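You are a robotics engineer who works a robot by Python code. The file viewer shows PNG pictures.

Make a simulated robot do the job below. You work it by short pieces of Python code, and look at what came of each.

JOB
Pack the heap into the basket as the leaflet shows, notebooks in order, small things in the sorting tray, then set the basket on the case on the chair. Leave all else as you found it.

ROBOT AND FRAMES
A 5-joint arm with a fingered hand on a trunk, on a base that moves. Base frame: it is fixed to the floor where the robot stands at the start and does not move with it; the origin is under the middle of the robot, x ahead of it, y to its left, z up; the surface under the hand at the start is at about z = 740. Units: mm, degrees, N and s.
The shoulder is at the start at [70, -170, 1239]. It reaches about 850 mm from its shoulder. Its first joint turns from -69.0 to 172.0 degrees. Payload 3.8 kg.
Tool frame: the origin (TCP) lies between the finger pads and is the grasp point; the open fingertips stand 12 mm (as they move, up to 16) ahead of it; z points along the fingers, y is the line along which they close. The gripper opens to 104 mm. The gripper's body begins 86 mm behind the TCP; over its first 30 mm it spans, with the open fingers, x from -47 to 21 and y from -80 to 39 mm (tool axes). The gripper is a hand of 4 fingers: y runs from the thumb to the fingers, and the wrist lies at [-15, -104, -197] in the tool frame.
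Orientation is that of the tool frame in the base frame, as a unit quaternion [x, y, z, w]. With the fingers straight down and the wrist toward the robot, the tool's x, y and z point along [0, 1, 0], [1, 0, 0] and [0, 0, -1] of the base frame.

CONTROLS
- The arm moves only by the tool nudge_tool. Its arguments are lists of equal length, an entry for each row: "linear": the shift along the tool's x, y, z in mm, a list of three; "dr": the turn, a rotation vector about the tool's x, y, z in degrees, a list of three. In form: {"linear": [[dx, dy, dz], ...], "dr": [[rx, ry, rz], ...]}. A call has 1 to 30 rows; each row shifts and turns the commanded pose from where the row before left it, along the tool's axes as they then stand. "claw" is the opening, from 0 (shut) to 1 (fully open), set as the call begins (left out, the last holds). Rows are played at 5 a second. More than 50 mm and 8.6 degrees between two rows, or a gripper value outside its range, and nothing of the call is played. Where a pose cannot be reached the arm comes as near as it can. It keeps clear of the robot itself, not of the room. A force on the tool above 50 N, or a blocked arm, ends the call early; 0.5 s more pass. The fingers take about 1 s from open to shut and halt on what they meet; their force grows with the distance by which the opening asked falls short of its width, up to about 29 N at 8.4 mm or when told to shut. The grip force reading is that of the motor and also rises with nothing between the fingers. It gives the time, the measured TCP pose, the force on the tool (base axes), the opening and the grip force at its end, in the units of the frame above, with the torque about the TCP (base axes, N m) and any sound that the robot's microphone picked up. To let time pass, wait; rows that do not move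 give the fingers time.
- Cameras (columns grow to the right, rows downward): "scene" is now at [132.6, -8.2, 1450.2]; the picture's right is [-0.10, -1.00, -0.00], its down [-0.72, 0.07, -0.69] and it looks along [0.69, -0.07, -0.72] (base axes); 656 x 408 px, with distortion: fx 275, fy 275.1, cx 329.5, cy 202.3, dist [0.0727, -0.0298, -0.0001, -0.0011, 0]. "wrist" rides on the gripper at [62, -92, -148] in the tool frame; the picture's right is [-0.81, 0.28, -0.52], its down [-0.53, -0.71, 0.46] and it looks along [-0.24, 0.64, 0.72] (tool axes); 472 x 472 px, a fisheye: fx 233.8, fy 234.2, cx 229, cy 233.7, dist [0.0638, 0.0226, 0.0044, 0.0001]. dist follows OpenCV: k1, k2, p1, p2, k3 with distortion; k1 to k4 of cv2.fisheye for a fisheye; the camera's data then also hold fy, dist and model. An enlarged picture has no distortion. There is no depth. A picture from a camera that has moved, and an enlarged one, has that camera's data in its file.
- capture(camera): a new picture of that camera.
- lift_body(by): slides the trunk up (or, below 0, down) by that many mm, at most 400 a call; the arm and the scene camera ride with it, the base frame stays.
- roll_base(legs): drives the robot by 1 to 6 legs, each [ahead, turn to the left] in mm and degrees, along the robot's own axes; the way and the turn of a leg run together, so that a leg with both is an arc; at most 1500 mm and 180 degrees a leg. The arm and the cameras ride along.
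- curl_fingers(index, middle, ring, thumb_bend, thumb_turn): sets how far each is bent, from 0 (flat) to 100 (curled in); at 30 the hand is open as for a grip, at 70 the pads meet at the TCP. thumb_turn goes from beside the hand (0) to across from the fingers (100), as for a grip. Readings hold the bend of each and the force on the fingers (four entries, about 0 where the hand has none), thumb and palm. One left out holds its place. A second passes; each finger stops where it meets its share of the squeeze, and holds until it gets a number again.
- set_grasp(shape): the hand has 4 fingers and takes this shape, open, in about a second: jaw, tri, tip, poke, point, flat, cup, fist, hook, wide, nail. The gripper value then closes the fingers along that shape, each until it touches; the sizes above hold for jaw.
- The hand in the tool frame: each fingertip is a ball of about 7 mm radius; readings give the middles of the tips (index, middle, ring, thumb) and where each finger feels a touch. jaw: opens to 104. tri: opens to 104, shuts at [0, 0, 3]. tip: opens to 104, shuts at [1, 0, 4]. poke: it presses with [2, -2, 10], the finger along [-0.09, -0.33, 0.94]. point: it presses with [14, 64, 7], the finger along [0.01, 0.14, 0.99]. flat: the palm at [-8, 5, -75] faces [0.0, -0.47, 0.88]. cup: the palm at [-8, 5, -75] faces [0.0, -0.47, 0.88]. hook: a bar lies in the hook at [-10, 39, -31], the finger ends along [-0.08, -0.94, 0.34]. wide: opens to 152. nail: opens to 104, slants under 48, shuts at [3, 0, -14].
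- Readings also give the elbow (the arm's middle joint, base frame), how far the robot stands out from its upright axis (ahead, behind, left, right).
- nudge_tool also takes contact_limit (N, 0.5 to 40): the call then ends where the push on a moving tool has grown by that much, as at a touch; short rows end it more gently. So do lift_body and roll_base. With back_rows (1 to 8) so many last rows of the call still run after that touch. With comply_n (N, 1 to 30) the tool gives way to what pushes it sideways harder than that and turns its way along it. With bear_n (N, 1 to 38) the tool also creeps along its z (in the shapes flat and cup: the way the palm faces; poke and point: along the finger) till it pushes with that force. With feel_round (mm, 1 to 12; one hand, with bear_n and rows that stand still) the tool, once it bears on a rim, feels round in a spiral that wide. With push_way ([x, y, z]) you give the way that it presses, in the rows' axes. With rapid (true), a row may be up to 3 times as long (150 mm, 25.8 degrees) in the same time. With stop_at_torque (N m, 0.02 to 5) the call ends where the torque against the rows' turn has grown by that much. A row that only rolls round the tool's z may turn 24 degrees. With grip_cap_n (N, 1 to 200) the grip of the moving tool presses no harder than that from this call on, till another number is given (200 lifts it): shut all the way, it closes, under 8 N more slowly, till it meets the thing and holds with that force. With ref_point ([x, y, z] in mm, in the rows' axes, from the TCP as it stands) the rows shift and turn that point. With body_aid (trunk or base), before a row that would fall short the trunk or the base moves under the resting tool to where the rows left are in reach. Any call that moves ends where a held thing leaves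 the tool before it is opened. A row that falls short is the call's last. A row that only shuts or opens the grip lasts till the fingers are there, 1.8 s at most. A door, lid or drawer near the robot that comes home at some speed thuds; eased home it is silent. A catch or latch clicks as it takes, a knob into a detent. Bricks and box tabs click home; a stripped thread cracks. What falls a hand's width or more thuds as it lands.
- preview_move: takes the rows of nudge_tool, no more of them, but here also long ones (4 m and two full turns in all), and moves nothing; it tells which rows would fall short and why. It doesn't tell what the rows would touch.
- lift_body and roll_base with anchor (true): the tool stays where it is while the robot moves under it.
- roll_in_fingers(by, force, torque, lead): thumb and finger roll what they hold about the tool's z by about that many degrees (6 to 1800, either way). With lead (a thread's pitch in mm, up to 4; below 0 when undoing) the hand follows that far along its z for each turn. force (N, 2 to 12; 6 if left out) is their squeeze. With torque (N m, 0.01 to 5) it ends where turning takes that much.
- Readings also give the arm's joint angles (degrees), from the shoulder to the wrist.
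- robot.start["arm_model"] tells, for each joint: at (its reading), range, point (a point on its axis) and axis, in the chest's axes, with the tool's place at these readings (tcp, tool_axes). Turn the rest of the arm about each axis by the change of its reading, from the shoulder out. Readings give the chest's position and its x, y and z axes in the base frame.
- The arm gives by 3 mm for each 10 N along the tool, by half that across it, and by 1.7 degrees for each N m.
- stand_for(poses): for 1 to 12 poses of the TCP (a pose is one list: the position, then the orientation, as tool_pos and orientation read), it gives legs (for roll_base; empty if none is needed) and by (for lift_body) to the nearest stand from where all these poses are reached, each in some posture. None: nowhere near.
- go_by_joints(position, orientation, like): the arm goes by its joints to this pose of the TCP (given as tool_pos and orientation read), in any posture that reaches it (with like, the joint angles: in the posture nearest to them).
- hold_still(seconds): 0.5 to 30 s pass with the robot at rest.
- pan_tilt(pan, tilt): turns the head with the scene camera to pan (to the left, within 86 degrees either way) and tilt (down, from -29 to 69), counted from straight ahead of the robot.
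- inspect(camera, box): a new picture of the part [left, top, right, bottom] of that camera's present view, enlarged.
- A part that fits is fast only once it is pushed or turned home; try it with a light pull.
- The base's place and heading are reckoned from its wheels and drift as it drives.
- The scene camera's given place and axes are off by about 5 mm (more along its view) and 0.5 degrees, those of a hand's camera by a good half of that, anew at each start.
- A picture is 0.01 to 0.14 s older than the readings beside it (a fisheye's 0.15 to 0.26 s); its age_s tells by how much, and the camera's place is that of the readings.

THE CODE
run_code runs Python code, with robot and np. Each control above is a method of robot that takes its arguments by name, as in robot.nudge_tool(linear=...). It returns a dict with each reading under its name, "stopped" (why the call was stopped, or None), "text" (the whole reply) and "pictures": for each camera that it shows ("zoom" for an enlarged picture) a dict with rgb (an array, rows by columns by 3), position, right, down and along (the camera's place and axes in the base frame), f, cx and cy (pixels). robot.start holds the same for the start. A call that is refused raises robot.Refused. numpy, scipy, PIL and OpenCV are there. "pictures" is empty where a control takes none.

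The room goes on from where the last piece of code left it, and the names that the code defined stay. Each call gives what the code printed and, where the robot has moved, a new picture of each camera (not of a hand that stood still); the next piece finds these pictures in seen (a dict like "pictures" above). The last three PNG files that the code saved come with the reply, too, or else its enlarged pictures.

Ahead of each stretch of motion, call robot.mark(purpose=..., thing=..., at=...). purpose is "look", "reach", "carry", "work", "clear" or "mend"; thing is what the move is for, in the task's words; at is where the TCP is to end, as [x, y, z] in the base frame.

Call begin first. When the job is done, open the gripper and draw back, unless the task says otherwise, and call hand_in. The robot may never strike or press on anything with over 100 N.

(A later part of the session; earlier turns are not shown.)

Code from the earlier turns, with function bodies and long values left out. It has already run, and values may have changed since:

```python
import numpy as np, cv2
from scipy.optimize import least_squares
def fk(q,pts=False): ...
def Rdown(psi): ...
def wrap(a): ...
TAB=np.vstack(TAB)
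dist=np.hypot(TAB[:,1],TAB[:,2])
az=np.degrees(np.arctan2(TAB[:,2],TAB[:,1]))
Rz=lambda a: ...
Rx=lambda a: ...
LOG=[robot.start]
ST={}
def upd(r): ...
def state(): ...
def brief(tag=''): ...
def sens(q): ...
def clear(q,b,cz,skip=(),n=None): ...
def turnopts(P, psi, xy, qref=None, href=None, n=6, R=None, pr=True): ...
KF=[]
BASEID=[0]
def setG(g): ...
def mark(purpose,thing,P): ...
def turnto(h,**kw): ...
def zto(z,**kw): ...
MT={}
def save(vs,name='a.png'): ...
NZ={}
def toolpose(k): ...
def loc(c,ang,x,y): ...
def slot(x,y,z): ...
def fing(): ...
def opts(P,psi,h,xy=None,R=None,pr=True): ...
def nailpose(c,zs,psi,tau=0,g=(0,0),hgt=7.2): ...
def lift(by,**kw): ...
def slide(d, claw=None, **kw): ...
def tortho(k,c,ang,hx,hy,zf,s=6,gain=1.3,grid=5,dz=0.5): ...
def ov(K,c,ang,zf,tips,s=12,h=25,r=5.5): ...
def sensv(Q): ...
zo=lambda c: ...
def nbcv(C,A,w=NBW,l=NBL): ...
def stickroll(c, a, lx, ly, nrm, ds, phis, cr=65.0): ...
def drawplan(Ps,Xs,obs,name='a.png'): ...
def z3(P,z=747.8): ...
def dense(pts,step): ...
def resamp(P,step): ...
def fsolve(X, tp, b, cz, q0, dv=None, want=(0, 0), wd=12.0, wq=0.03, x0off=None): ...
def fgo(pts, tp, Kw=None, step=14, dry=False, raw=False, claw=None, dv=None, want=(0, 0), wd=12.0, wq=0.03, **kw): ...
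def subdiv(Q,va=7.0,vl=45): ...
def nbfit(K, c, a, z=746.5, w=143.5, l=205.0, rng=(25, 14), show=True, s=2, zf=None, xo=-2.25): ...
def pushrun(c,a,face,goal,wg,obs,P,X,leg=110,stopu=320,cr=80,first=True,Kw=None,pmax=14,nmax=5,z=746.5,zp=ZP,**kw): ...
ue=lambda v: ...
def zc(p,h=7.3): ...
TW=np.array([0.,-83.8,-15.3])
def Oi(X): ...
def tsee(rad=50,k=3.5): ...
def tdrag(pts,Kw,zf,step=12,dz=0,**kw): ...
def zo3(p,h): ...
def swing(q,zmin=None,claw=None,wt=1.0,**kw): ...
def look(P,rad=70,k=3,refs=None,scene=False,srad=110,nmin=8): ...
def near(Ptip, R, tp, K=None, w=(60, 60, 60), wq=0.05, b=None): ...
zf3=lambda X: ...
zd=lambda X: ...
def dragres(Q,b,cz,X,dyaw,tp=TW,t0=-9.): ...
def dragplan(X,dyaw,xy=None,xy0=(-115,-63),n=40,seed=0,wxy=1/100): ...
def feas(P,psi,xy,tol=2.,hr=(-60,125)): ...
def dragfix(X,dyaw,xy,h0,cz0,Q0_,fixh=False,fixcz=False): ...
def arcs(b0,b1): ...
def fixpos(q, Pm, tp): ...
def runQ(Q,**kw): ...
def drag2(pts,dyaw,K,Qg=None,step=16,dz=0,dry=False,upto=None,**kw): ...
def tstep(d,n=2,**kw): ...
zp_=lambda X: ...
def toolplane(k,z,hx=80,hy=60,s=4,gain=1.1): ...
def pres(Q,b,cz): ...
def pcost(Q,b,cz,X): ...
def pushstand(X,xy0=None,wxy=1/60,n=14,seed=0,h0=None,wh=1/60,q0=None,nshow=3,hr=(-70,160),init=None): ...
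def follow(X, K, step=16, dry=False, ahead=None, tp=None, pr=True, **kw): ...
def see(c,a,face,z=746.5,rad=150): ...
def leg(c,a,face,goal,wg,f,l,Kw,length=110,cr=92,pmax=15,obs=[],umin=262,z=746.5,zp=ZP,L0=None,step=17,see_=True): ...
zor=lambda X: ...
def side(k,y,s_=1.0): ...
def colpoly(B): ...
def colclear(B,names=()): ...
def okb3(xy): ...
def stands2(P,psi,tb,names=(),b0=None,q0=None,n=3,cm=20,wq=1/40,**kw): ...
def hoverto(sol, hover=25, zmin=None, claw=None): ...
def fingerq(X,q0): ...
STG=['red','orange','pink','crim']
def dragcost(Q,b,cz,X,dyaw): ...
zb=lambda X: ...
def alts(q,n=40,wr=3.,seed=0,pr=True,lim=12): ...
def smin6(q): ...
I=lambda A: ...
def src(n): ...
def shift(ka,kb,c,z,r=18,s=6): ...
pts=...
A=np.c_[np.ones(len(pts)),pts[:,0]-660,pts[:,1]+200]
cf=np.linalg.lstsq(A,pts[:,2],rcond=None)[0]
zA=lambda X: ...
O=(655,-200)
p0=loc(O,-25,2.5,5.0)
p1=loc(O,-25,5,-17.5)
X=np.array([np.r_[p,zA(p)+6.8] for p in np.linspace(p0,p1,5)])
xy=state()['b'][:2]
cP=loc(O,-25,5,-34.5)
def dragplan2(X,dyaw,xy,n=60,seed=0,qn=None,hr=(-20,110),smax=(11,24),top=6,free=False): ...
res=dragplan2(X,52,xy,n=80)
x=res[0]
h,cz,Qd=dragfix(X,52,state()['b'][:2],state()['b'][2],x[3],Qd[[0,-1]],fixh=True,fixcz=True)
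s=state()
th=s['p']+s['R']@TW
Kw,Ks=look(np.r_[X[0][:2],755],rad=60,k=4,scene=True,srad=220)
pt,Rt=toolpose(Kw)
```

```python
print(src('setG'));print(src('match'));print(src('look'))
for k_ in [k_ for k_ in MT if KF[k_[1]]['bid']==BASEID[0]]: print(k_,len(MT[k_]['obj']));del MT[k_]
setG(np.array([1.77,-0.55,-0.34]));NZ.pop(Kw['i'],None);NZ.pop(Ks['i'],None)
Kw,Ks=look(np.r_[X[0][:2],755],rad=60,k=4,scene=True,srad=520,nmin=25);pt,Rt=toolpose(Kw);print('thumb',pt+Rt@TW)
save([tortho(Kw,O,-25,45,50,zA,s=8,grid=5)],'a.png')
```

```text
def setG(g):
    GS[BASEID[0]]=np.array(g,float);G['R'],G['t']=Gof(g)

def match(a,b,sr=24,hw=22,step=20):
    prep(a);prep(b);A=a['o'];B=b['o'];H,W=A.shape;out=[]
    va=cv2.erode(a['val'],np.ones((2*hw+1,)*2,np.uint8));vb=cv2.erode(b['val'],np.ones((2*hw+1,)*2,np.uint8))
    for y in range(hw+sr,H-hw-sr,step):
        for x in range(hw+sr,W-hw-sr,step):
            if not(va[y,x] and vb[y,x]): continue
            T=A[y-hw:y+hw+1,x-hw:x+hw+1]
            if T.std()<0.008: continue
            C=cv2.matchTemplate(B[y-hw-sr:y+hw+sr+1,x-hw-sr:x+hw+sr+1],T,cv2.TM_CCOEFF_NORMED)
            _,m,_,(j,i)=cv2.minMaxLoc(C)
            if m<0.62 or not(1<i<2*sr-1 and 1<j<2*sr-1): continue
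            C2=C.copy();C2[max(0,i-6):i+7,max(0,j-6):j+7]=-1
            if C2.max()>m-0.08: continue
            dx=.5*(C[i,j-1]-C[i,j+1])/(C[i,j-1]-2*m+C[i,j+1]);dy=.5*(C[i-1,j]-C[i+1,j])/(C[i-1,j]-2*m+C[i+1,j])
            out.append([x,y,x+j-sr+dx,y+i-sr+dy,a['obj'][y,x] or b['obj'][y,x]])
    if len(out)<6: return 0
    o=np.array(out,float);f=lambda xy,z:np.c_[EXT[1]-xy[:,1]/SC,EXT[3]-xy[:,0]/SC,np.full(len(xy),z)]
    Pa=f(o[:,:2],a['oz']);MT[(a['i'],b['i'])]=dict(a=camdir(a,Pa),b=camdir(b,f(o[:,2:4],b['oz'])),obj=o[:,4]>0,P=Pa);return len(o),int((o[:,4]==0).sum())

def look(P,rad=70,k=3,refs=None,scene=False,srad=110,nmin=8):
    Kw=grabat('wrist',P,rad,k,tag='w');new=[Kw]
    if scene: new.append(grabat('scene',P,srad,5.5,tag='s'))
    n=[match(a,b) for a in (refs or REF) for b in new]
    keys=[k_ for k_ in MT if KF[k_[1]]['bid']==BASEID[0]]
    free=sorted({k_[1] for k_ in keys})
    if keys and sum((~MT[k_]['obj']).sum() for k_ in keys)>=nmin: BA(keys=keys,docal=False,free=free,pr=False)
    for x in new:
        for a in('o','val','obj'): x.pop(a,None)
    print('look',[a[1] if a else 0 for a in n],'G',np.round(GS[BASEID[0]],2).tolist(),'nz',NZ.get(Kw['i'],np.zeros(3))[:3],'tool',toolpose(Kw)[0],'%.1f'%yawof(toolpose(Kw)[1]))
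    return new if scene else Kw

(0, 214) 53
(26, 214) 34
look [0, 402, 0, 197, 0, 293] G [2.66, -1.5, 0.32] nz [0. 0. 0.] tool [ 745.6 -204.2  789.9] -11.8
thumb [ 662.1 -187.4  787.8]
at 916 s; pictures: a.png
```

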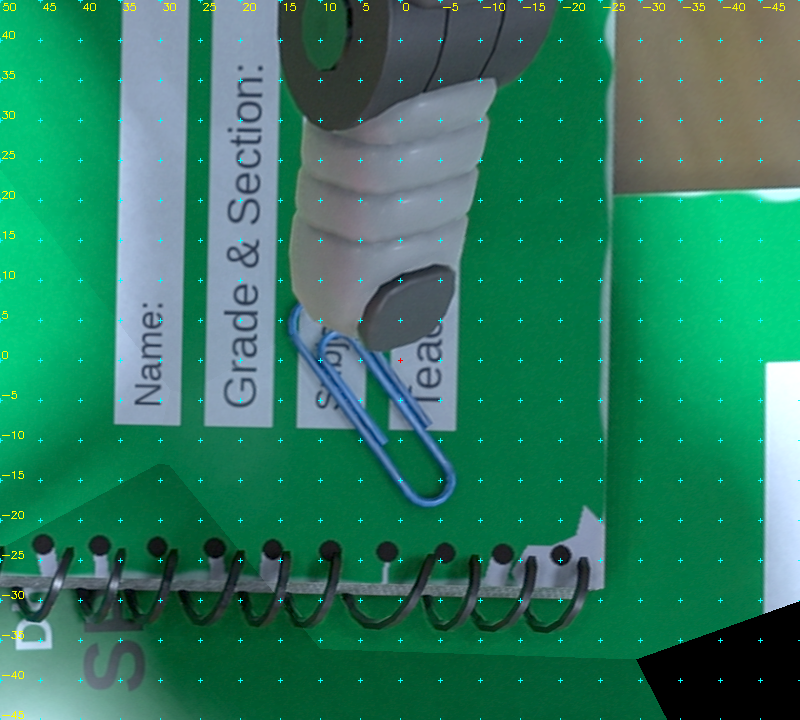

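```python
pad=loc(O,-25,0.3,7.1);th=pt+Rt@TW
tstep(np.r_[pad-th[:2],0],n=2);brief()
lift(-14);
Kw,th=tsee(rad=45,k=5);print('thumb',th,Rz(25)@(th-np.r_[O,0]))
save([ov(Kw,O,-25,zA,[TW],s=12,h=32)],'a.png')
```

```text
stop: None p [ 741.9 -213.1  788.3] yaw -11.8 z [11.3 -0.4] b [-26.6  46.   55. ] cz 1228.6 q [-55.9  80.7  63.  -16.  134.5] F [-0.5, -0.5, -0.6] w 151.3 gf 0.0 
look [0, 0, 0] G [2.66, -1.5, 0.32] nz [0. 0. 0.] tool [ 741.1 -213.2  774.4] -11.8
thumb [ 657.6 -196.4  773.3] [  0.9   4.4 773.3]
tip local [0.9 4.4] bottom rel 10.510971927472497
at 917 s; pictures: scene, wrist, a.png
```

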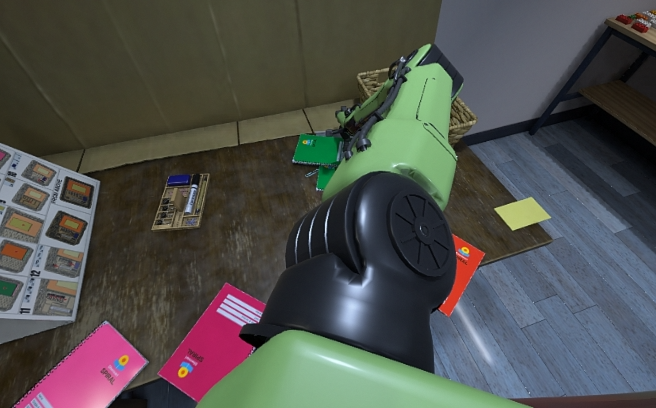

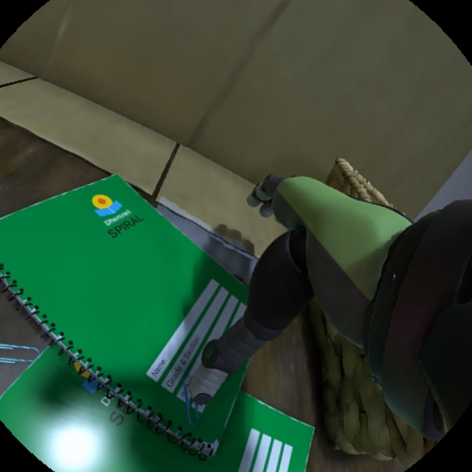

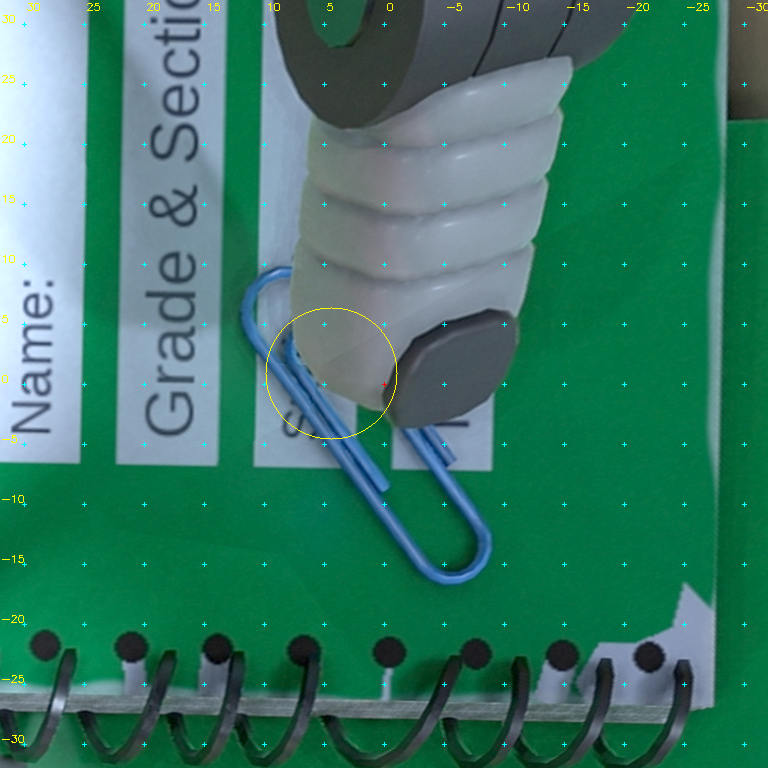

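```python
lift(-14,contact_limit=2.5);brief();fing()
Kw,th=tsee(rad=45,k=5);print('thumb',th,Rz(25)@(th-np.r_[O,0]))
save([ov(Kw,O,-25,zA,[TW],s=12,h=32)],'a.png')
```

```text
stop: the force on the tool changed by as much as was asked; the commanded pose is now the measured one p [ 739.8 -212.6  762.3] yaw -11.8 z [11.  -0.2] b [-26.4  46.2  55. ] cz 1204.9 q [-56.1  80.8  63.  -15.9 134.8] F [-0.1, -0.1, 0.7] w 151.3 gf 0.0 
  ff [0.0, 0.0, 0.1, 0.0, 1.2, 0.0] touch [None, None, None, [0.0, -84.9, -8.5]] tips [6.2, 82.8, -14.4] [0.4, -84.0, -16.1]
look [0, 0, 0] G [2.66, -1.5, 0.32] nz [0. 0. 0.] tool [ 741.6 -212.3  764.3] -11.8
thumb [ 658.1 -195.4  763.4] [  0.9   5.5 763.4]
tip local [0.9 5.5] bottom rel 0.5638555953764808
at 919 s; pictures: scene, wrist, a.png
```

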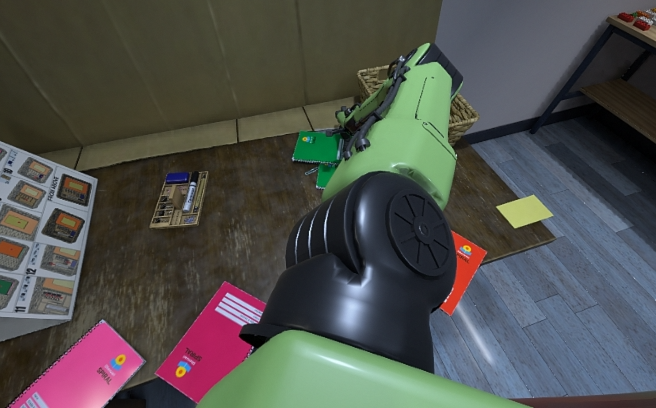

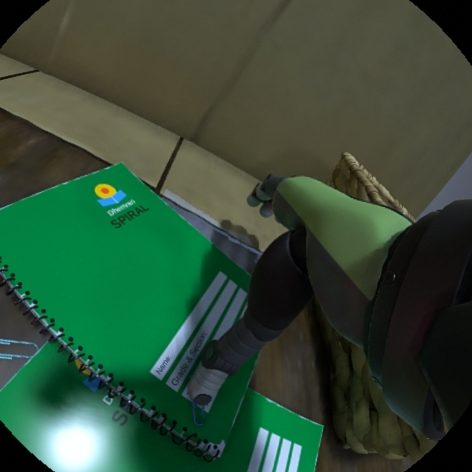

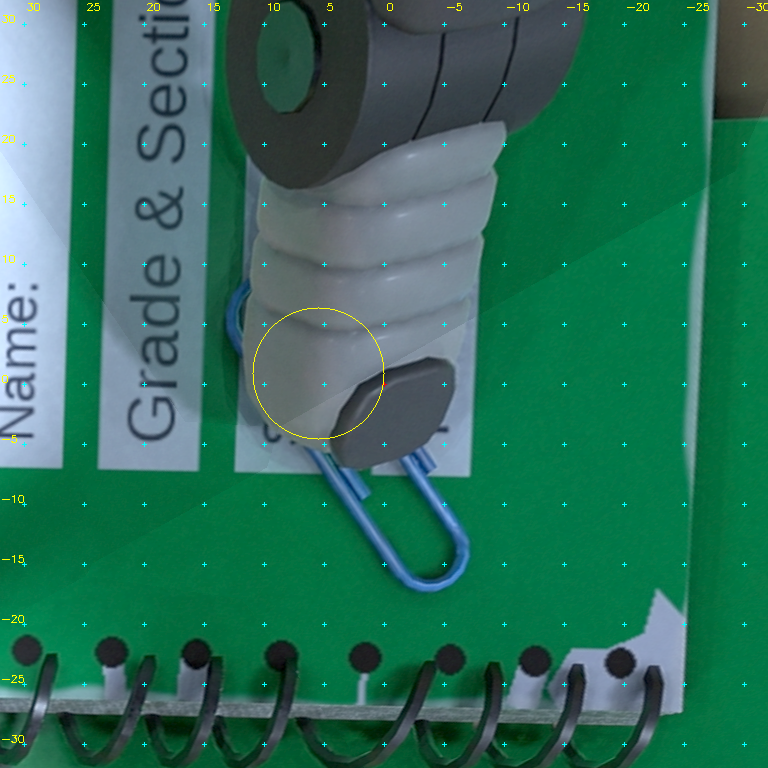

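```python
mark('work','small paper clip',np.r_[loc(O,-25,5,-15.8)+84*np.array([np.cos(np.radians(41)),np.sin(np.radians(41))]),762])
pe=loc(O,-25,5,-14.5);pts=np.linspace(th[:2],pe,5)[1:]
Q=drag2(pts,53,Kw,Qg=Qd[1:],dz=-0.9,dry=True)
print(np.round(Q),np.round(sensv(Q)[0]),np.round(sensv(Q)[1]))
Q=drag2(pts,53,Kw,Qg=Q[1:],dz=-0.9,upto=2,contact_limit=6)
Kw,th=tsee(rad=45,k=5);print('thumb',th,Rz(25)@(th-np.r_[O,0]))
save([ov(Kw,O,-25,zA,[TW],s=10,h=40)],'a.png')
```

```text
yaw [-12.  -3.   7.  20.  41.] tx [-11.  -9.  -8.  -8.  -7.] ty [ 2.  0.  0. -1. -6.] err 0.0 q1 [-43.  74.  50.  24.  81.]
rows 15
[[-56.  81.  63. -16. 135.]
 [-52.  79.  60.  -8. 123.]
 [-48.  76.  55.   2. 112.]
 [-44.  75.  51.  13.  99.]
 [-43.  74.  50.  24.  81.]] [15. 10.  6.  6.  6.] [11. 10. 11. 12. 12.]
yaw [-12.  -3.   7.  20.  41.] tx [-11.  -9.  -8.  -8.  -7.] ty [ 2.  0.  0. -1. -6.] err 0.0 q1 [-43.  74.  50.  24.  81.]
rows 7
 stop: None p [ 739.4 -196.3  757.5] yaw 6.9 z [7.6 1. ] b [-28.1  47.6  55. ] cz 1204.1 q [-48.1  76.6  55.6   1.8 112.6] F [-0.1, -0.2, 2.4] w 151.3 gf 0.2 
  ff [0.1, 0.0, 0.0, 0.0, 2.9, 0.0] touch [None, None, None, [-0.8, -84.9, -10.7]] tips [6.2, 82.8, -14.4] [-0.6, -83.2, -16.2]
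look [0, 0, 0] G [2.66, -1.5, 0.32] nz [0. 0. 0.] tool [ 739.  -195.   758.3] 6.8
thumb [ 654.5 -205.2  762.2] [  1.8  -4.9 762.2]
tip local [ 1.8 -4.9] bottom rel -0.5180609645998402
at 921 s; pictures: scene, wrist, a.png
```

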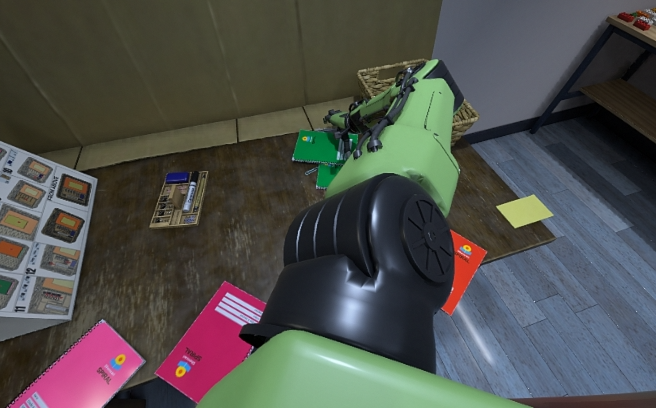

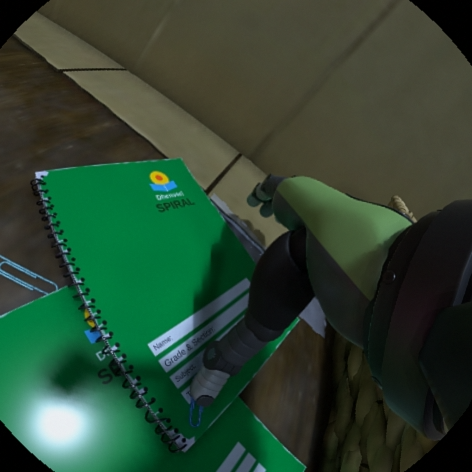

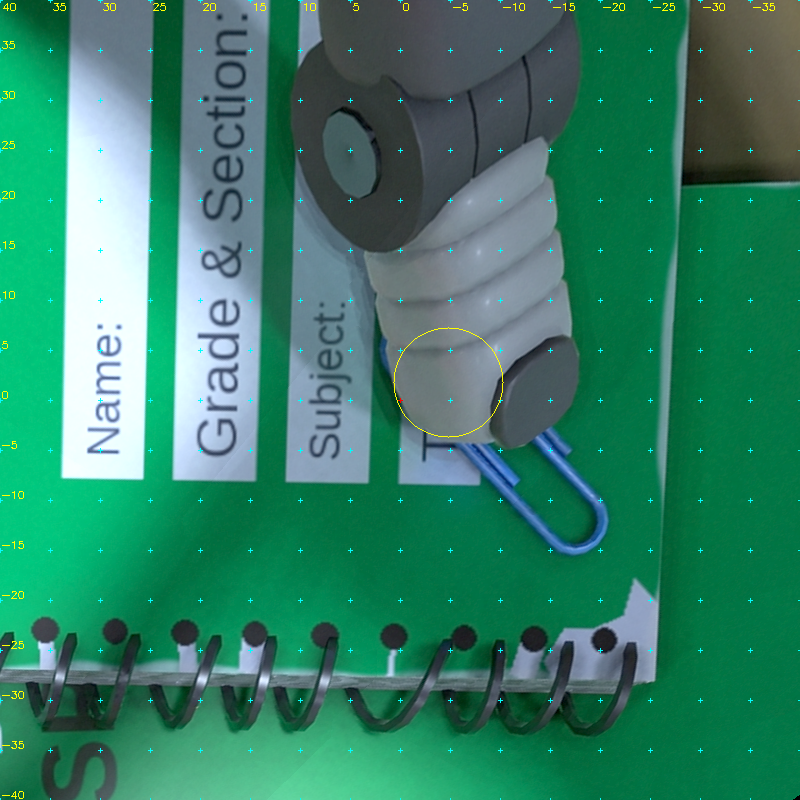

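```python
pe=loc(O,-25,7,40);pts=np.linspace(th[:2],pe,4)[1:]
Q=drag2(pts,21,Kw,dz=0.5,dry=True);print(np.round(Q),np.round(sensv(Q)[0]),np.round(sensv(Q)[1]))
assert sensv(Q)[0].max()<14
Q=drag2(pts,21,Kw,Qg=Q[1:],dz=0.5,step=12,contact_limit=6)
Kw,th=tsee(rad=45,k=5);print('thumb',th,Rz(25)@(th-np.r_[O,0]))
save([ov(Kw,loc(O,-25,5,30),-25,zA,[TW],s=10,h=40)],'a.png')
```

```text
yaw [ 7. 13. 19. 28.] tx [ -8.  -9. -11. -14.] ty [-0.  0. -0. -2.] err 0.0 q1 [-35.  72.  53.  14.  88.]
rows 7
[[-48.  77.  56.   2. 113.]
 [-44.  75.  55.   5. 105.]
 [-39.  74.  54.   9.  97.]
 [-35.  72.  53.  14.  88.]] [6. 6. 6. 7.] [11. 12. 12. 13.]
yaw [ 7. 13. 19. 28.] tx [ -8.  -9. -11. -14.] ty [-0.  0. -0. -2.] err 0.0 q1 [-35.  72.  53.  14.  88.]
rows 7
 stop: None p [ 752.9 -127.5  766.9] yaw 27.7 z [12.9  4.5] b [-27.9  47.5  55. ] cz 1203.9 q [-35.9  72.7  53.3  13.3  88.3] F [-0.3, -0.9, 1.6] w 151.3 gf 0.0 
  ff [0.0, 0.0, 0.1, 0.0, 1.3, 0.0] touch [None, None, None, [0.1, -84.9, -9.2]] tips [6.2, 82.8, -14.4] [-0.6, -83.2, -16.2]
look [0, 0, 0] G [2.66, -1.5, 0.32] nz [0. 0. 0.] tool [ 753.2 -126.4  767.7] 27.7
thumb [ 677.7 -165.5  762.8] [  6.   40.8 762.8]
tip local [ 1.  10.8] bottom rel 0.08207033992084689
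at 924 s; pictures: scene, wrist, a.png
```

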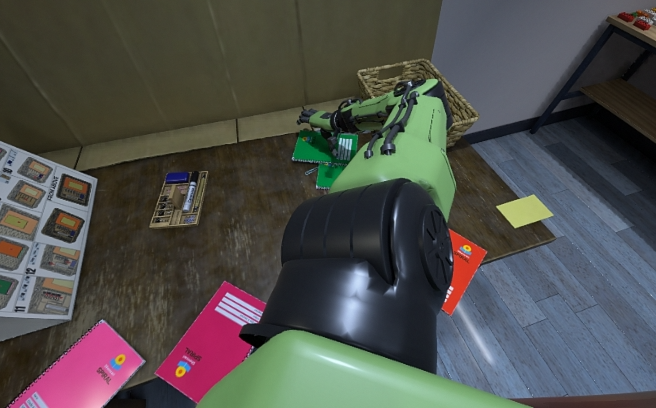

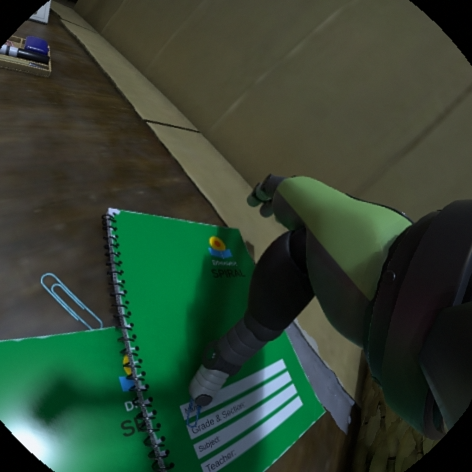

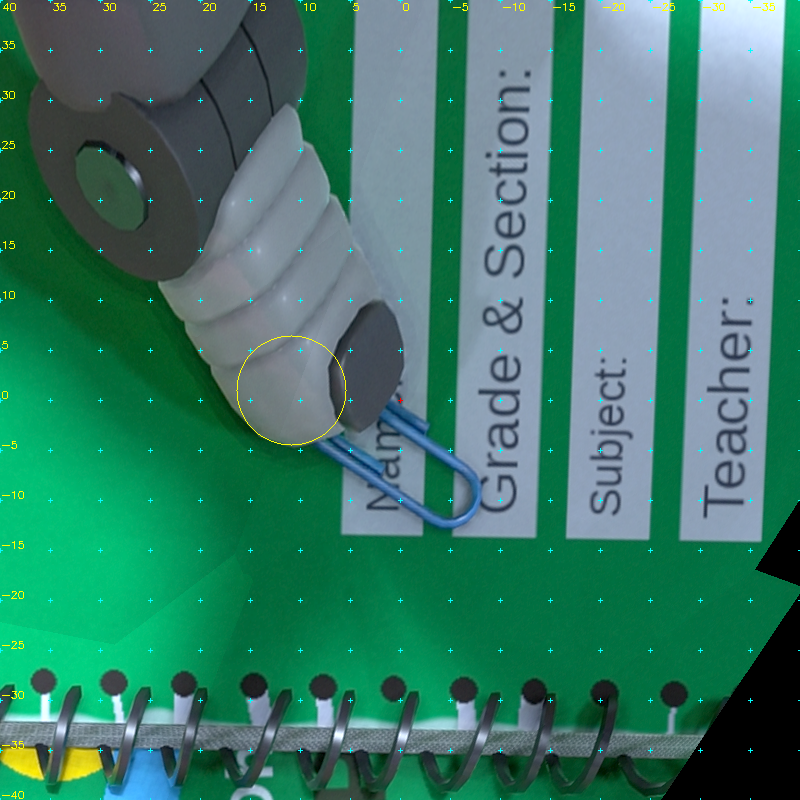

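```python
pe=loc(O,-25,6,-12);pts=np.linspace(th[:2],pe,5)[1:]
for dy in (25,30,36):
    Q=drag2(pts,dy,Kw,dz=-0.9,dry=True);print(np.round(Q[-1]),np.round(sensv(Q)[0]),np.round(sensv(Q)[1]),min(clear(q,state()['b'],state()['cz'],skip=('desk',)) for q in Q))
```

```text
yaw [28. 24. 26. 31. 52.] tx [-14. -12. -11. -10.  -7.] ty [-2. -1. -0. -2. -9.] err 0.0 q1 [-43.  74.  50.  30.  71.]
rows 10
[-43.  74.  50.  30.  71.] [7. 7. 6. 6. 6.] [12. 13. 13. 13. 12.] (23, 'basket', 7)
yaw [28. 24. 26. 33. 57.] tx [-14. -12. -11. -10.  -7.] ty [ -2.  -1.  -0.  -2. -10.] err 0.0 q1 [-43.  74.  50.  33.  66.]
rows 11
[-43.  74.  50.  33.  66.] [7. 7. 6. 6. 6.] [12. 13. 13. 13. 13.] (23, 'basket', 7)
yaw [28. 24. 27. 34. 63.] tx [-14. -12. -11. -10.  -7.] ty [ -2.  -1.  -1.  -3. -12.] err 0.0 q1 [-44.  75.  51.  35.  62.]
rows 13
[-44.  75.  51.  35.  62.] [7. 7. 6. 6. 6.] [12. 13. 13. 13. 13.] (23, 'basket', 7)
at 924 s; pictures: none, as the robot has not moved
```

```python
dragcost1=dragcost
def dragcost(Q,b,cz,X,dyaw):
    yaw=dragres(Q,b,cz,X,dyaw)[1];L=np.r_[0,np.cumsum(np.linalg.norm(np.diff(X[:,:2],axis=0),axis=1))]
    return np.r_[dragcost1(Q,b,cz,X,dyaw),(yaw-yaw[0]-dyaw*L/L[-1])*EVEN[0]]
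EVEN=[.7]
Q=drag2(pts,34,Kw,dz=-0.9,dry=True);print(np.round(Q[-1]),np.round(sensv(Q)[0]),np.round(sensv(Q)[1]),min(clear(q,state()['b'],state()['cz'],skip=('desk',)) for q in Q))
assert sensv(Q)[0].max()<14
Q=drag2(pts,34,Kw,Qg=Q[1:],dz=-0.9,step=12,contact_limit=6)
Kw,th=tsee(rad=45,k=5);print('thumb',th,Rz(25)@(th-np.r_[O,0]))
save([ov(Kw,loc(O,-25,5,-20),-25,zA,[TW],s=10,h=40)],'a.png')
```

```text
yaw [28. 36. 45. 53. 62.] tx [-14. -14. -13. -10.  -7.] ty [ -2.  -3.  -4.  -8. -11.] err 0.0 q1 [-44.  74.  51.  35.  63.]
rows 10
[-44.  74.  51.  35.  63.] [7. 6. 6. 6. 6.] [12. 13. 16. 14. 13.] (23, 'basket', 7)
yaw [28. 36. 45. 53. 62.] tx [-14. -14. -13. -10.  -7.] ty [ -2.  -3.  -4.  -8. -11.] err 0.0 q1 [-44.  74.  51.  35.  63.]
rows 10
 stop: None p [ 700.1 -143.2  756.6] yaw 61.5 z [13.5  0.2] b [-27.8  47.6  55. ] cz 1204.4 q [-43.6  74.2  50.5  34.5  62.4] F [-0.3, -0.1, 1.9] w 151.3 gf 0.0 
  ff [0.1, 0.0, 0.1, 0.0, 1.8, 0.0] touch [None, None, None, [-0.1, -84.7, -10.5]] tips [6.2, 82.8, -14.4] [-0.6, -83.2, -16.2]
look [0, 0, 0] G [2.66, -1.5, 0.32] nz [0. 0. 0.] tool [ 699.5 -141.7  755.9] 61.4
thumb [ 656.1 -214.8  760.7] [  7.3 -13.  760.7]
tip local [2.3 7. ] bottom rel -1.505201549912499
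at 927 s; pictures: scene, wrist, a.png
```

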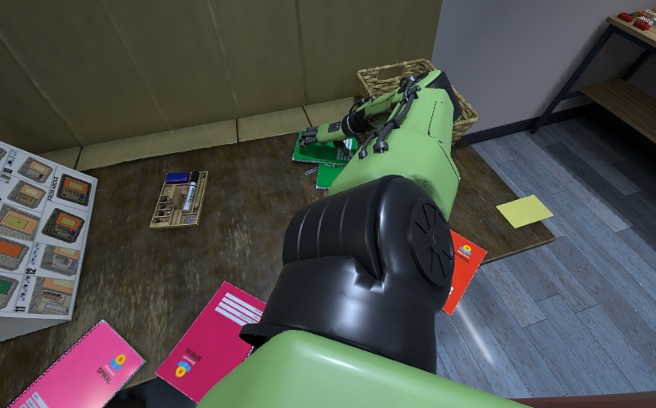

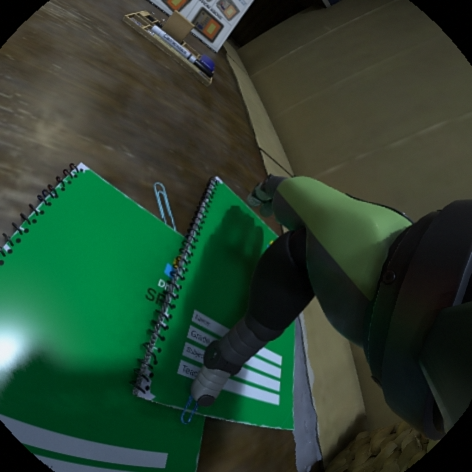

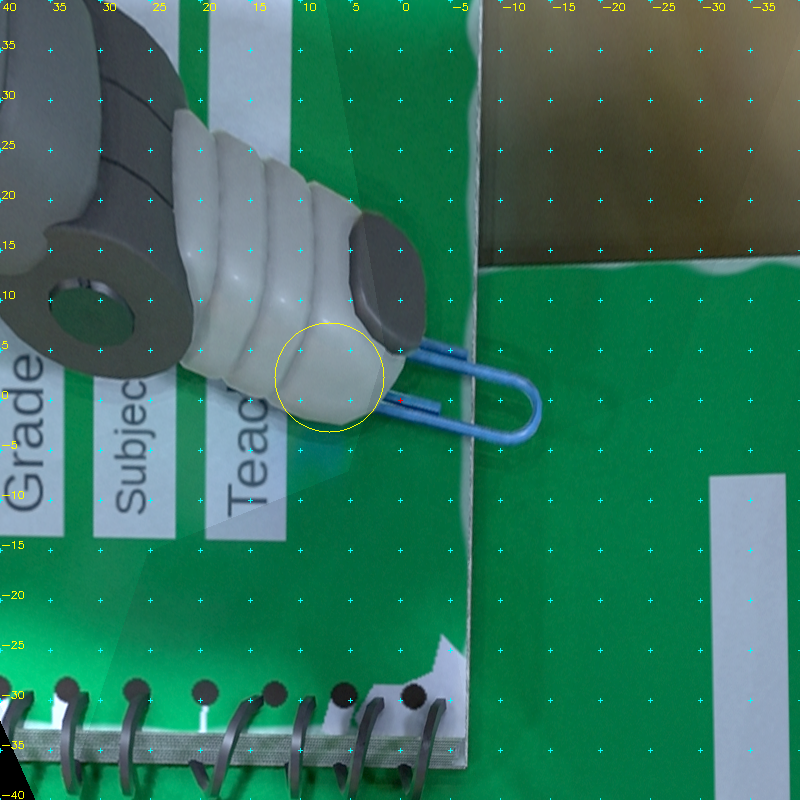

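```python
pe=th[:2]+(Rz(-25)@[0,-3.8,0])[:2]
Q=drag2([pe],3,Kw,dz=0,contact_limit=6)
Kw,th=tsee(rad=45,k=5);print('thumb',th,Rz(25)@(th-np.r_[O,0]))
save([ov(Kw,loc(O,-25,5,-20),-25,zA,[TW],s=10,h=40)],'a.png')
```

```text
yaw [61. 64.] tx [-7. -6.] ty [-12. -13.] err 0.1 q1 [-45.  75.  51.  35.  60.]
rows 3
 stop: None p [ 694.3 -142.5  754.6] yaw 64.2 z [13.8 -0.4] b [-27.8  46.7  55. ] cz 1204.6 q [-44.7  74.5  51.2  35.   60.2] F [0.7, -0.3, 2.0] w 151.3 gf 0.2 
  ff [0.0, 0.0, 0.0, 0.0, 1.9, 0.0] touch [None, None, None, [2.1, -84.4, -10.2]] tips [6.2, 82.8, -14.4] [-0.1, -85.6, -16.9]
look [0, 0, 0] G [2.66, -1.5, 0.32] nz [0. 0. 0.] tool [ 694.1 -141.6  754.5] 64.1
thumb [ 654.  -216.4  761. ] [  6.1 -15.3 761. ]
tip local [1.1 4.7] bottom rel -1.340948426107957
at 928 s; pictures: scene, wrist, a.png
```

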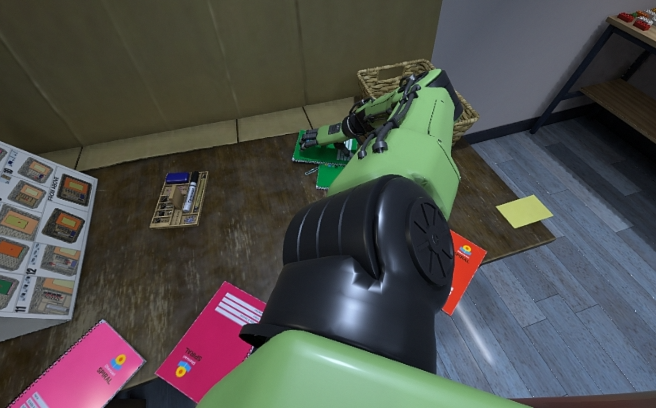

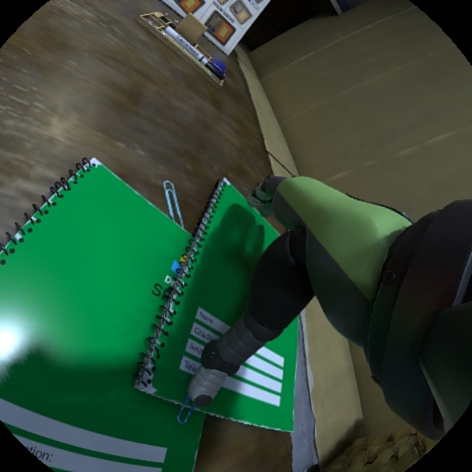

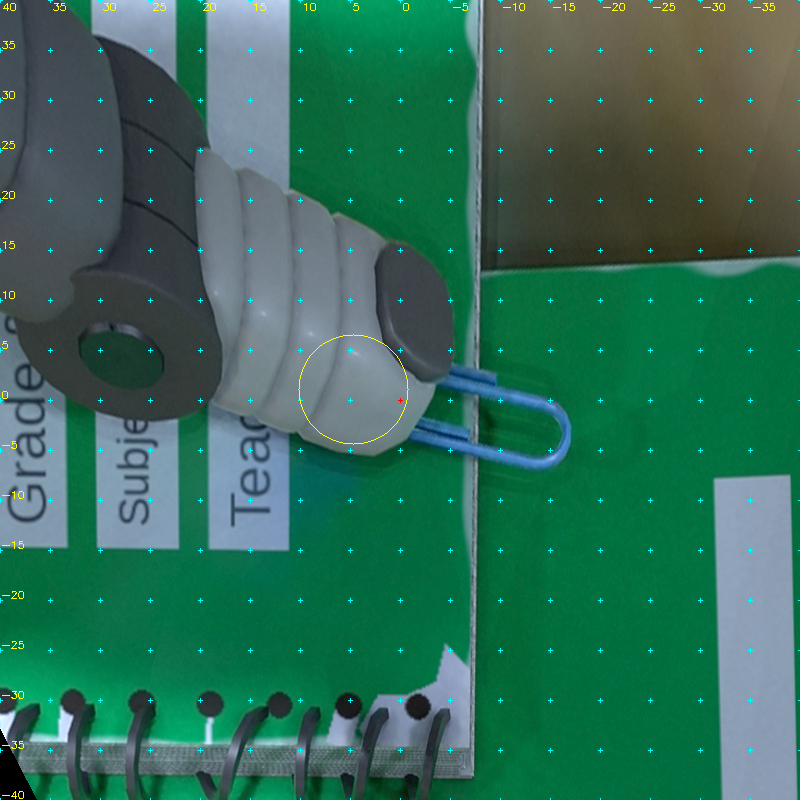

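```python
tstep(Rz(-25)@[0,-1.9,0],n=2,contact_limit=6);brief();fing()
Kw,th=tsee(rad=45,k=5);v0=ov(Kw,loc(O,-25,5,-20),-25,zA,[TW],s=10,h=35)
mark('clear','small paper clip',state()['p']+[0,0,70])
lift(70);brief()
Kw=look(np.r_[loc(O,-25,5,-25),755],rad=45,k=5)
save([v0,tortho(Kw,loc(O,-25,5,-20),-25,35,35,zA,s=10)],'a.png')
```

```text
stop: None p [ 693.9 -143.8  756.2] yaw 64.1 z [13.7 -0.4] b [-28.1  46.6  55. ] cz 1204.6 q [-44.7  74.4  50.8  35.3  60.1] F [0.0, 1.2, 2.8] w 151.3 gf 0.0 
  ff [0.1, 0.0, 0.0, 0.0, 2.5, 0.0] touch [None, None, None, [1.6, -85.3, -11.4]] tips [6.2, 82.8, -14.4] [-0.1, -85.6, -16.9]
look [0, 0, 0] G [2.66, -1.5, 0.32] nz [0. 0. 0.] tool [ 693.3 -144.6  755.7] 64.0
tip local [1.5 1.6] bottom rel -0.09173671366409053
 stop: None p [ 694.3 -143.9  824.2] yaw 64.1 z [13.7 -0.1] b [-26.3  45.2  55. ] cz 1275.2 q [-44.4  74.1  50.6  35.6  59.8] F [-0.3, -0.7, 0.2] w 151.3 gf 0.0 
look [0, 0, 0] G [2.66, -1.5, 0.32] nz [0. 0. 0.] tool [ 694.2 -145.4  825.7] 64.0
at 931 s; pictures: scene, wrist, a.png
```

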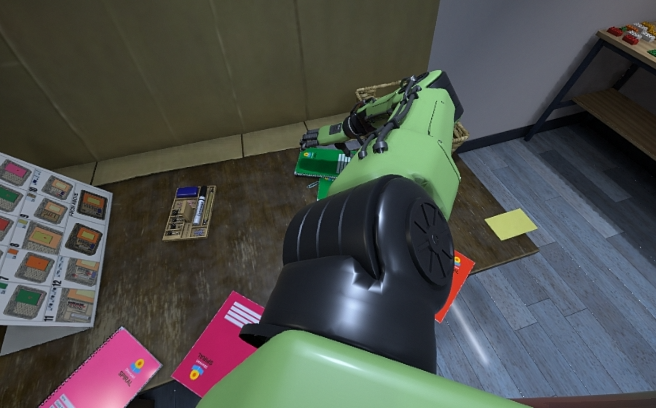

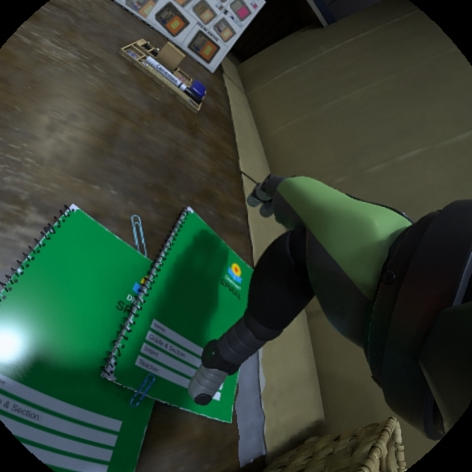

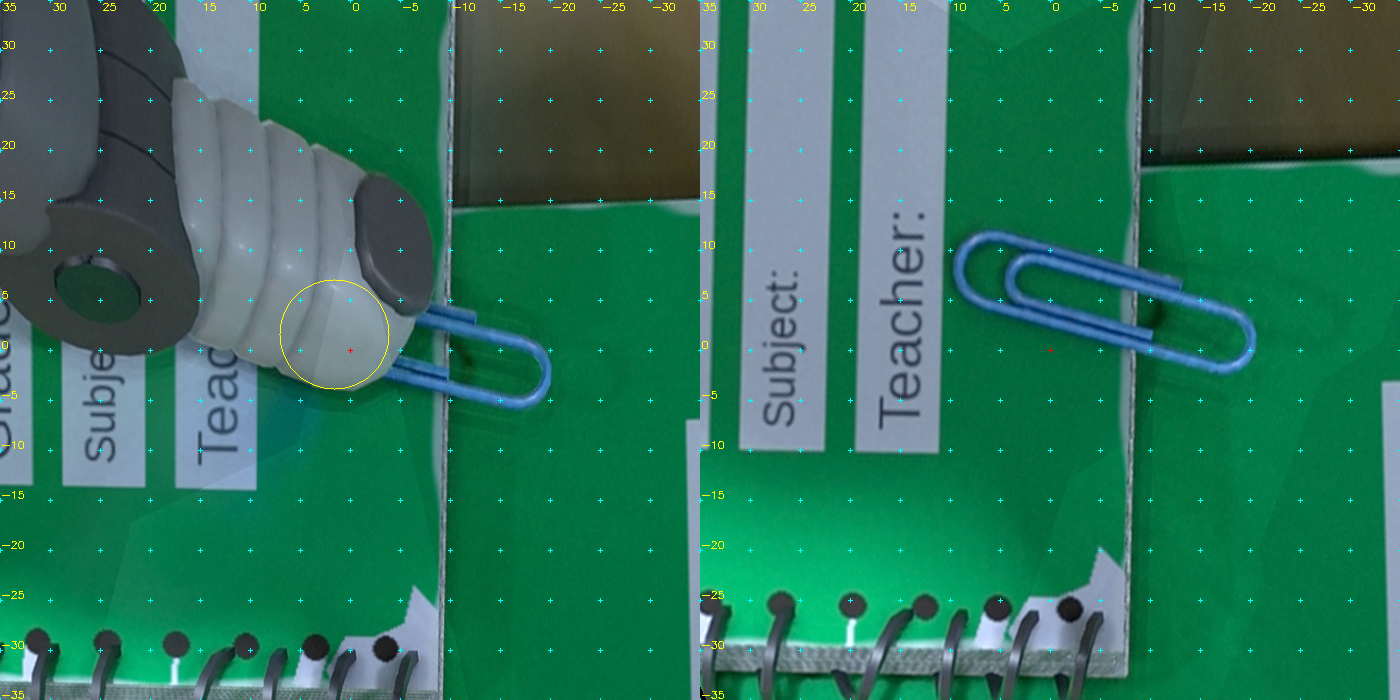

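```python
cP=loc(loc(O,-25,5,-20),-25,2.2,-15.3);print(cP)
Pp,Rp=nailpose(cP,755.3-3.7,-31,0,hgt=9.5);print(Pp)
for h in range(18,45,4): opts(Pp,-31,h,R=Rp)
```

```text
[ 646.6 -235. ]
[ 646.1 -237.9  747.1]
  h18 [ 22  27  56 -52  45] cz1286 mg50 s15/53 cl60
  h22 [ 21  29  45 -42  48] cz1328 mg43 s17/42 cl60
  h26 [ 23  30  32 -32  51] cz1359 mg30 s21/32 cl60
  h30 [ 27  32  16 -22  52] cz1379 mg14 s34/13 cl60
at 931 s; pictures: none, as the robot has not moved
```

```python
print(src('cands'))
for psi in (-27,-31):
  for lean in (0,6,12):
    R_=Rdown(psi)@Rx(lean);print(psi,lean)
    o=turnopts(Pp,psi,state()['b'][:2],R=R_,n=2)
stands2(Pp,-30,None,names=STG,n=5,smax=10) if False else None
```

```text
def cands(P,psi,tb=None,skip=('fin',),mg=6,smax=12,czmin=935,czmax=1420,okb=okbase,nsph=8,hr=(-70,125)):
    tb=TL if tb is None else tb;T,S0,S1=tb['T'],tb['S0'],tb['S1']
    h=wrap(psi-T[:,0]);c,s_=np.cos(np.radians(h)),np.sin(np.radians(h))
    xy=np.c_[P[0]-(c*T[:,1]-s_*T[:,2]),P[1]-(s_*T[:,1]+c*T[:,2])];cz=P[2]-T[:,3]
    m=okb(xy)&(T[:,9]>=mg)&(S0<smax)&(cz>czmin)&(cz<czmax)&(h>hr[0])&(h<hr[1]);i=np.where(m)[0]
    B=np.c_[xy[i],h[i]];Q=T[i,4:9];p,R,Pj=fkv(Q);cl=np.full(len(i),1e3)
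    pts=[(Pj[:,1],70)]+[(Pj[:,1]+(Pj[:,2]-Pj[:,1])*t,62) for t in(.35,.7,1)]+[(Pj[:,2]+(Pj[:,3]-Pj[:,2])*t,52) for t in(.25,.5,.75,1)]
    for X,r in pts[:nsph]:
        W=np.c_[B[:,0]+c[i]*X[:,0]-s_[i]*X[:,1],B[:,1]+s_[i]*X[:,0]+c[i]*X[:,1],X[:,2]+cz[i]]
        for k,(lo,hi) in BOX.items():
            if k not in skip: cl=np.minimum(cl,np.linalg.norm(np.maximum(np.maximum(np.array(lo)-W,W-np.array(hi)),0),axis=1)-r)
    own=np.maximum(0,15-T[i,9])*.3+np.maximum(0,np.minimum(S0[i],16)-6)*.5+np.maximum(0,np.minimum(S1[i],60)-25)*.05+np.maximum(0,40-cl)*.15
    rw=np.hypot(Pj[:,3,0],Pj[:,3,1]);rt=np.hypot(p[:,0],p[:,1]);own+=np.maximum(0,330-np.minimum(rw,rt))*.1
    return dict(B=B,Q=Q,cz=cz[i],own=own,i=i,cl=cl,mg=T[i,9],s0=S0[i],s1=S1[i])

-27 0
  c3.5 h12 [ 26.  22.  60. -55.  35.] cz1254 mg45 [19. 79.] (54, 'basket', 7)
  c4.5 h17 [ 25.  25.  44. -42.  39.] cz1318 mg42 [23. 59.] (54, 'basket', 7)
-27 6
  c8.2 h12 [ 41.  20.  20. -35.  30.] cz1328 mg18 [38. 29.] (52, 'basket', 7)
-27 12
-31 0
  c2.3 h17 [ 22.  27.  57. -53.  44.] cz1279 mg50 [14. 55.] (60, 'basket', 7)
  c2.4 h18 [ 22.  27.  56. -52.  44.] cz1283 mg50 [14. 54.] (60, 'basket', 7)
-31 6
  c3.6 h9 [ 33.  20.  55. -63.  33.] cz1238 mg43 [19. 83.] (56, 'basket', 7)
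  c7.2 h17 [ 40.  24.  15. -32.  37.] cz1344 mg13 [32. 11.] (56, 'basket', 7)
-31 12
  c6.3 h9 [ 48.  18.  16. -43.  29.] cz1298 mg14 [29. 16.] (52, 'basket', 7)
at 931 s; pictures: none, as the robot has not moved
```

```python
for tau in (6,10):
    Pp,Rp=nailpose(cP,755.3-3.7,-32,tau,hgt=9.5);print(tau,Pp)
    for h in range(24,56,5): opts(Pp,-32,h,R=Rp)
Pt_,Rt_=nailpose(slot(-72,-52,0),753,-14,10,hgt=9.5)
for h in range(66,90,4): opts(Pt_,-14,h,R=Rt_)
print([l['fingertips'] for l in LOG if 'fingertips' in l and 10<l['gripper_width']<20][-1])
```

```text
6 [ 645.3 -239.1  747.5]
  h24 [ 17  33  61 -60  49] cz1271 mg55 s9/35 cl76
  h29 [ 15  35  49 -49  54] cz1323 mg47 s12/30 cl76
  h34 [ 16  36  35 -38  58] cz1360 mg33 s15/23 cl76
  h39 [ 19  37  17 -26  60] cz1382 mg15 s23/8 cl76
10 [ 644.8 -239.9  747.8]
  h24 [ 17  35  70 -72  47] cz1222 mg43 s9/36 cl86
  h29 [ 13  36  59 -60  53] cz1286 mg55 s9/30 cl86
  h34 [ 12  37  46 -49  57] cz1333 mg44 s11/25 cl86
  h39 [ 13  38  31 -38  61] cz1366 mg29 s14/17 cl86
  h44 [ 18  39  12 -26  61] cz1382 mg10 s21/8 cl86
  h70 [  13   39   96 -111   71] cz1129 mg4 s7/48 cl73
  h74 [  6  38  85 -96  79] cz1224 mg19 s6/32 cl149
  h78 [  2  37  74 -85  84] cz1288 mg30 s6/27 cl149
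  h82 [  1  37  63 -75  88] cz1337 mg40 s7/23 cl149
  h86 [  2  36  51 -66  91] cz1377 mg49 s8/20 cl149
[[3.2, 15.0, -14.1], [-9.2, -2.5, -52.8], [-24.8, -5.3, -61.4], [2.7, -16.3, -14.7]]
at 931 s; pictures: none, as the robot has not moved
```

```python
Pp,Rp=nailpose(cP,755.3-3.7,-32,10,hgt=9.5)
o=opts(Pp,-32,33,R=Rp)[0]
mark('reach','small paper clip',Pp)
lift(o['cz']+42-state()['cz'])
upd(robot.set_grasp(shape='nail'));HELD=[]
swing(o['q'],zmin=788,claw=0.15);brief()
turnto(33.2);brief();fing()
Kw,Ks=look(np.r_[cP,755],rad=50,k=4.5,scene=True,srad=520,nmin=25)
save([ov(Kw,cP,-25,zA,[ST['r']['fingertips'][0],ST['r']['fingertips'][3]],s=10,h=35)],'a.png')
```

```text
h33 [ 12  37  48 -51  57] cz1324 mg46 s10/26 cl86
rows 12 z 789..915 tilt max 19 clear (51, 'desk', 11)
 stop: None p [701.1  33.9 788.7] yaw -9.9 z [-1.7 -9.9] b [-27.  46.  55.] cz 1364.3 q [ 12.2  37.2  49.1 -51.4  56.6] F [-0.7, 0.5, 0.8] w 16.7 gf 0.0 
 stop: None p [ 643.5 -238.4  788. ] yaw -31.7 z [-5.2 -8.4] b [-26.8  46.2  33. ] cz 1364.3 q [ 11.9  37.2  49.5 -51.5  56.7] F [-1.2, 0.5, -0.5] w 16.7 gf 0.1 
  ff [0.0, 0.0, 0.0, 0.0, 0.1, 0.0] touch None tips [3.1, 15.2, -14.8] [2.1, -16.6, -15.1]
look [0, 526, 0, 213, 0, 351] G [2.12, -1.06, 0.65] nz [0. 0. 0.] tool [ 645.2 -233.5  788.6] -31.4
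tip local [13.8  4.7] bottom rel 41.541675171122165
tip local [-17.9   7.3] bottom rel 39.756098704497276
at 938 s; pictures: scene, wrist, a.png
```

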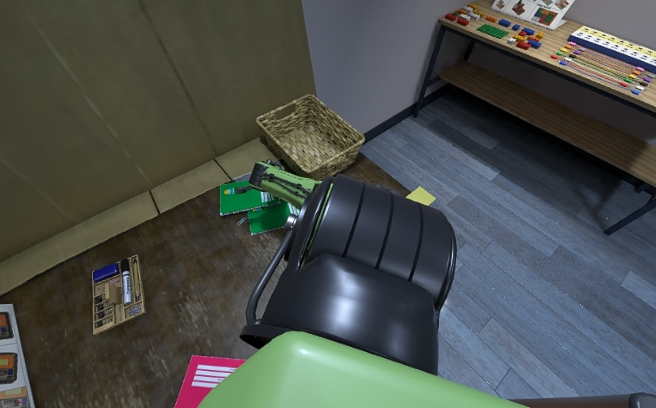

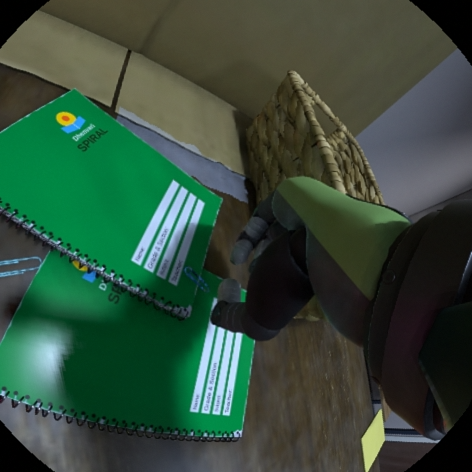

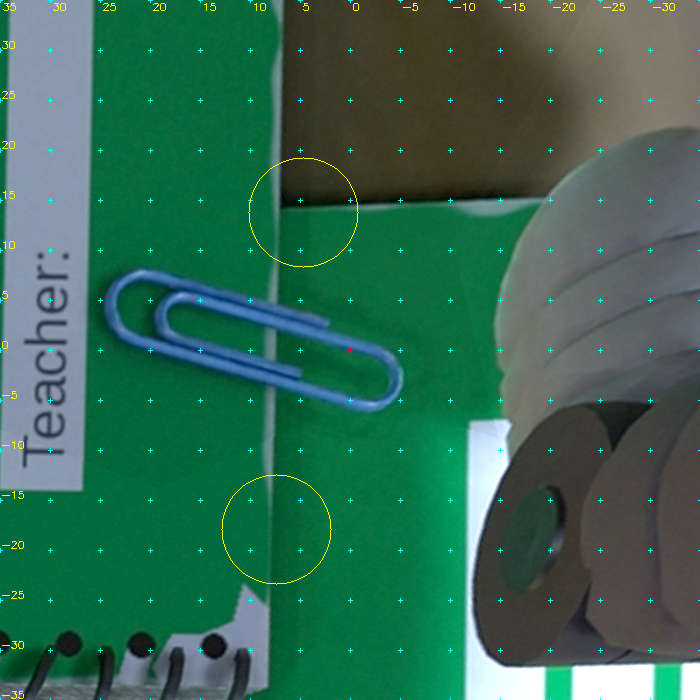

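```python
pt,Rt=toolpose(Kw);d=Rz(-25)@[-0.2,-4.9,0]
slide(d,minrows=2);brief()
zto(760);brief()
Kw=look(np.r_[cP,755],rad=40,k=5)
ft=ST['r']['fingertips'];NP=[[3,8,-8],[2.5,-9,-8]]
save([ov(Kw,cP,-25,zA,NP,s=14,h=28,r=1)],'a.png')
```

```text
slide err [ 0.  0. -0.] lean [-0.3  0.1 -0.1]
rows 2 z 789..789 tilt max 10 clear (15, 'basket', 12)
 stop: None p [ 642.4 -237.2  786.6] yaw -31.5 z [-5.1 -8.8] b [-27.7  45.9  33.4] cz 1364.3 q [ 11.3  37.5  49.7 -51.3  57. ] F [0.0, 0.2, -0.7] w 16.7 gf 0.1 
 stop: None p [ 641.7 -236.4  762.5] yaw -31.5 z [-5.  -8.9] b [-27.   46.3  33.3] cz 1337.3 q [ 11.3  37.5  49.8 -51.4  57. ] F [-0.3, -1.0, -1.1] w 16.7 gf 0.2 
look [0, 0, 0] G [2.12, -1.06, 0.65] nz [0. 0. 0.] tool [ 641.3 -236.4  761.3] -31.5
tip local [ 4.2 -0. ] bottom rel 6.968853497255964
tip local [-12.7   1.4] bottom rel 5.779580108710093
at 940 s; pictures: scene, wrist, a.png
```

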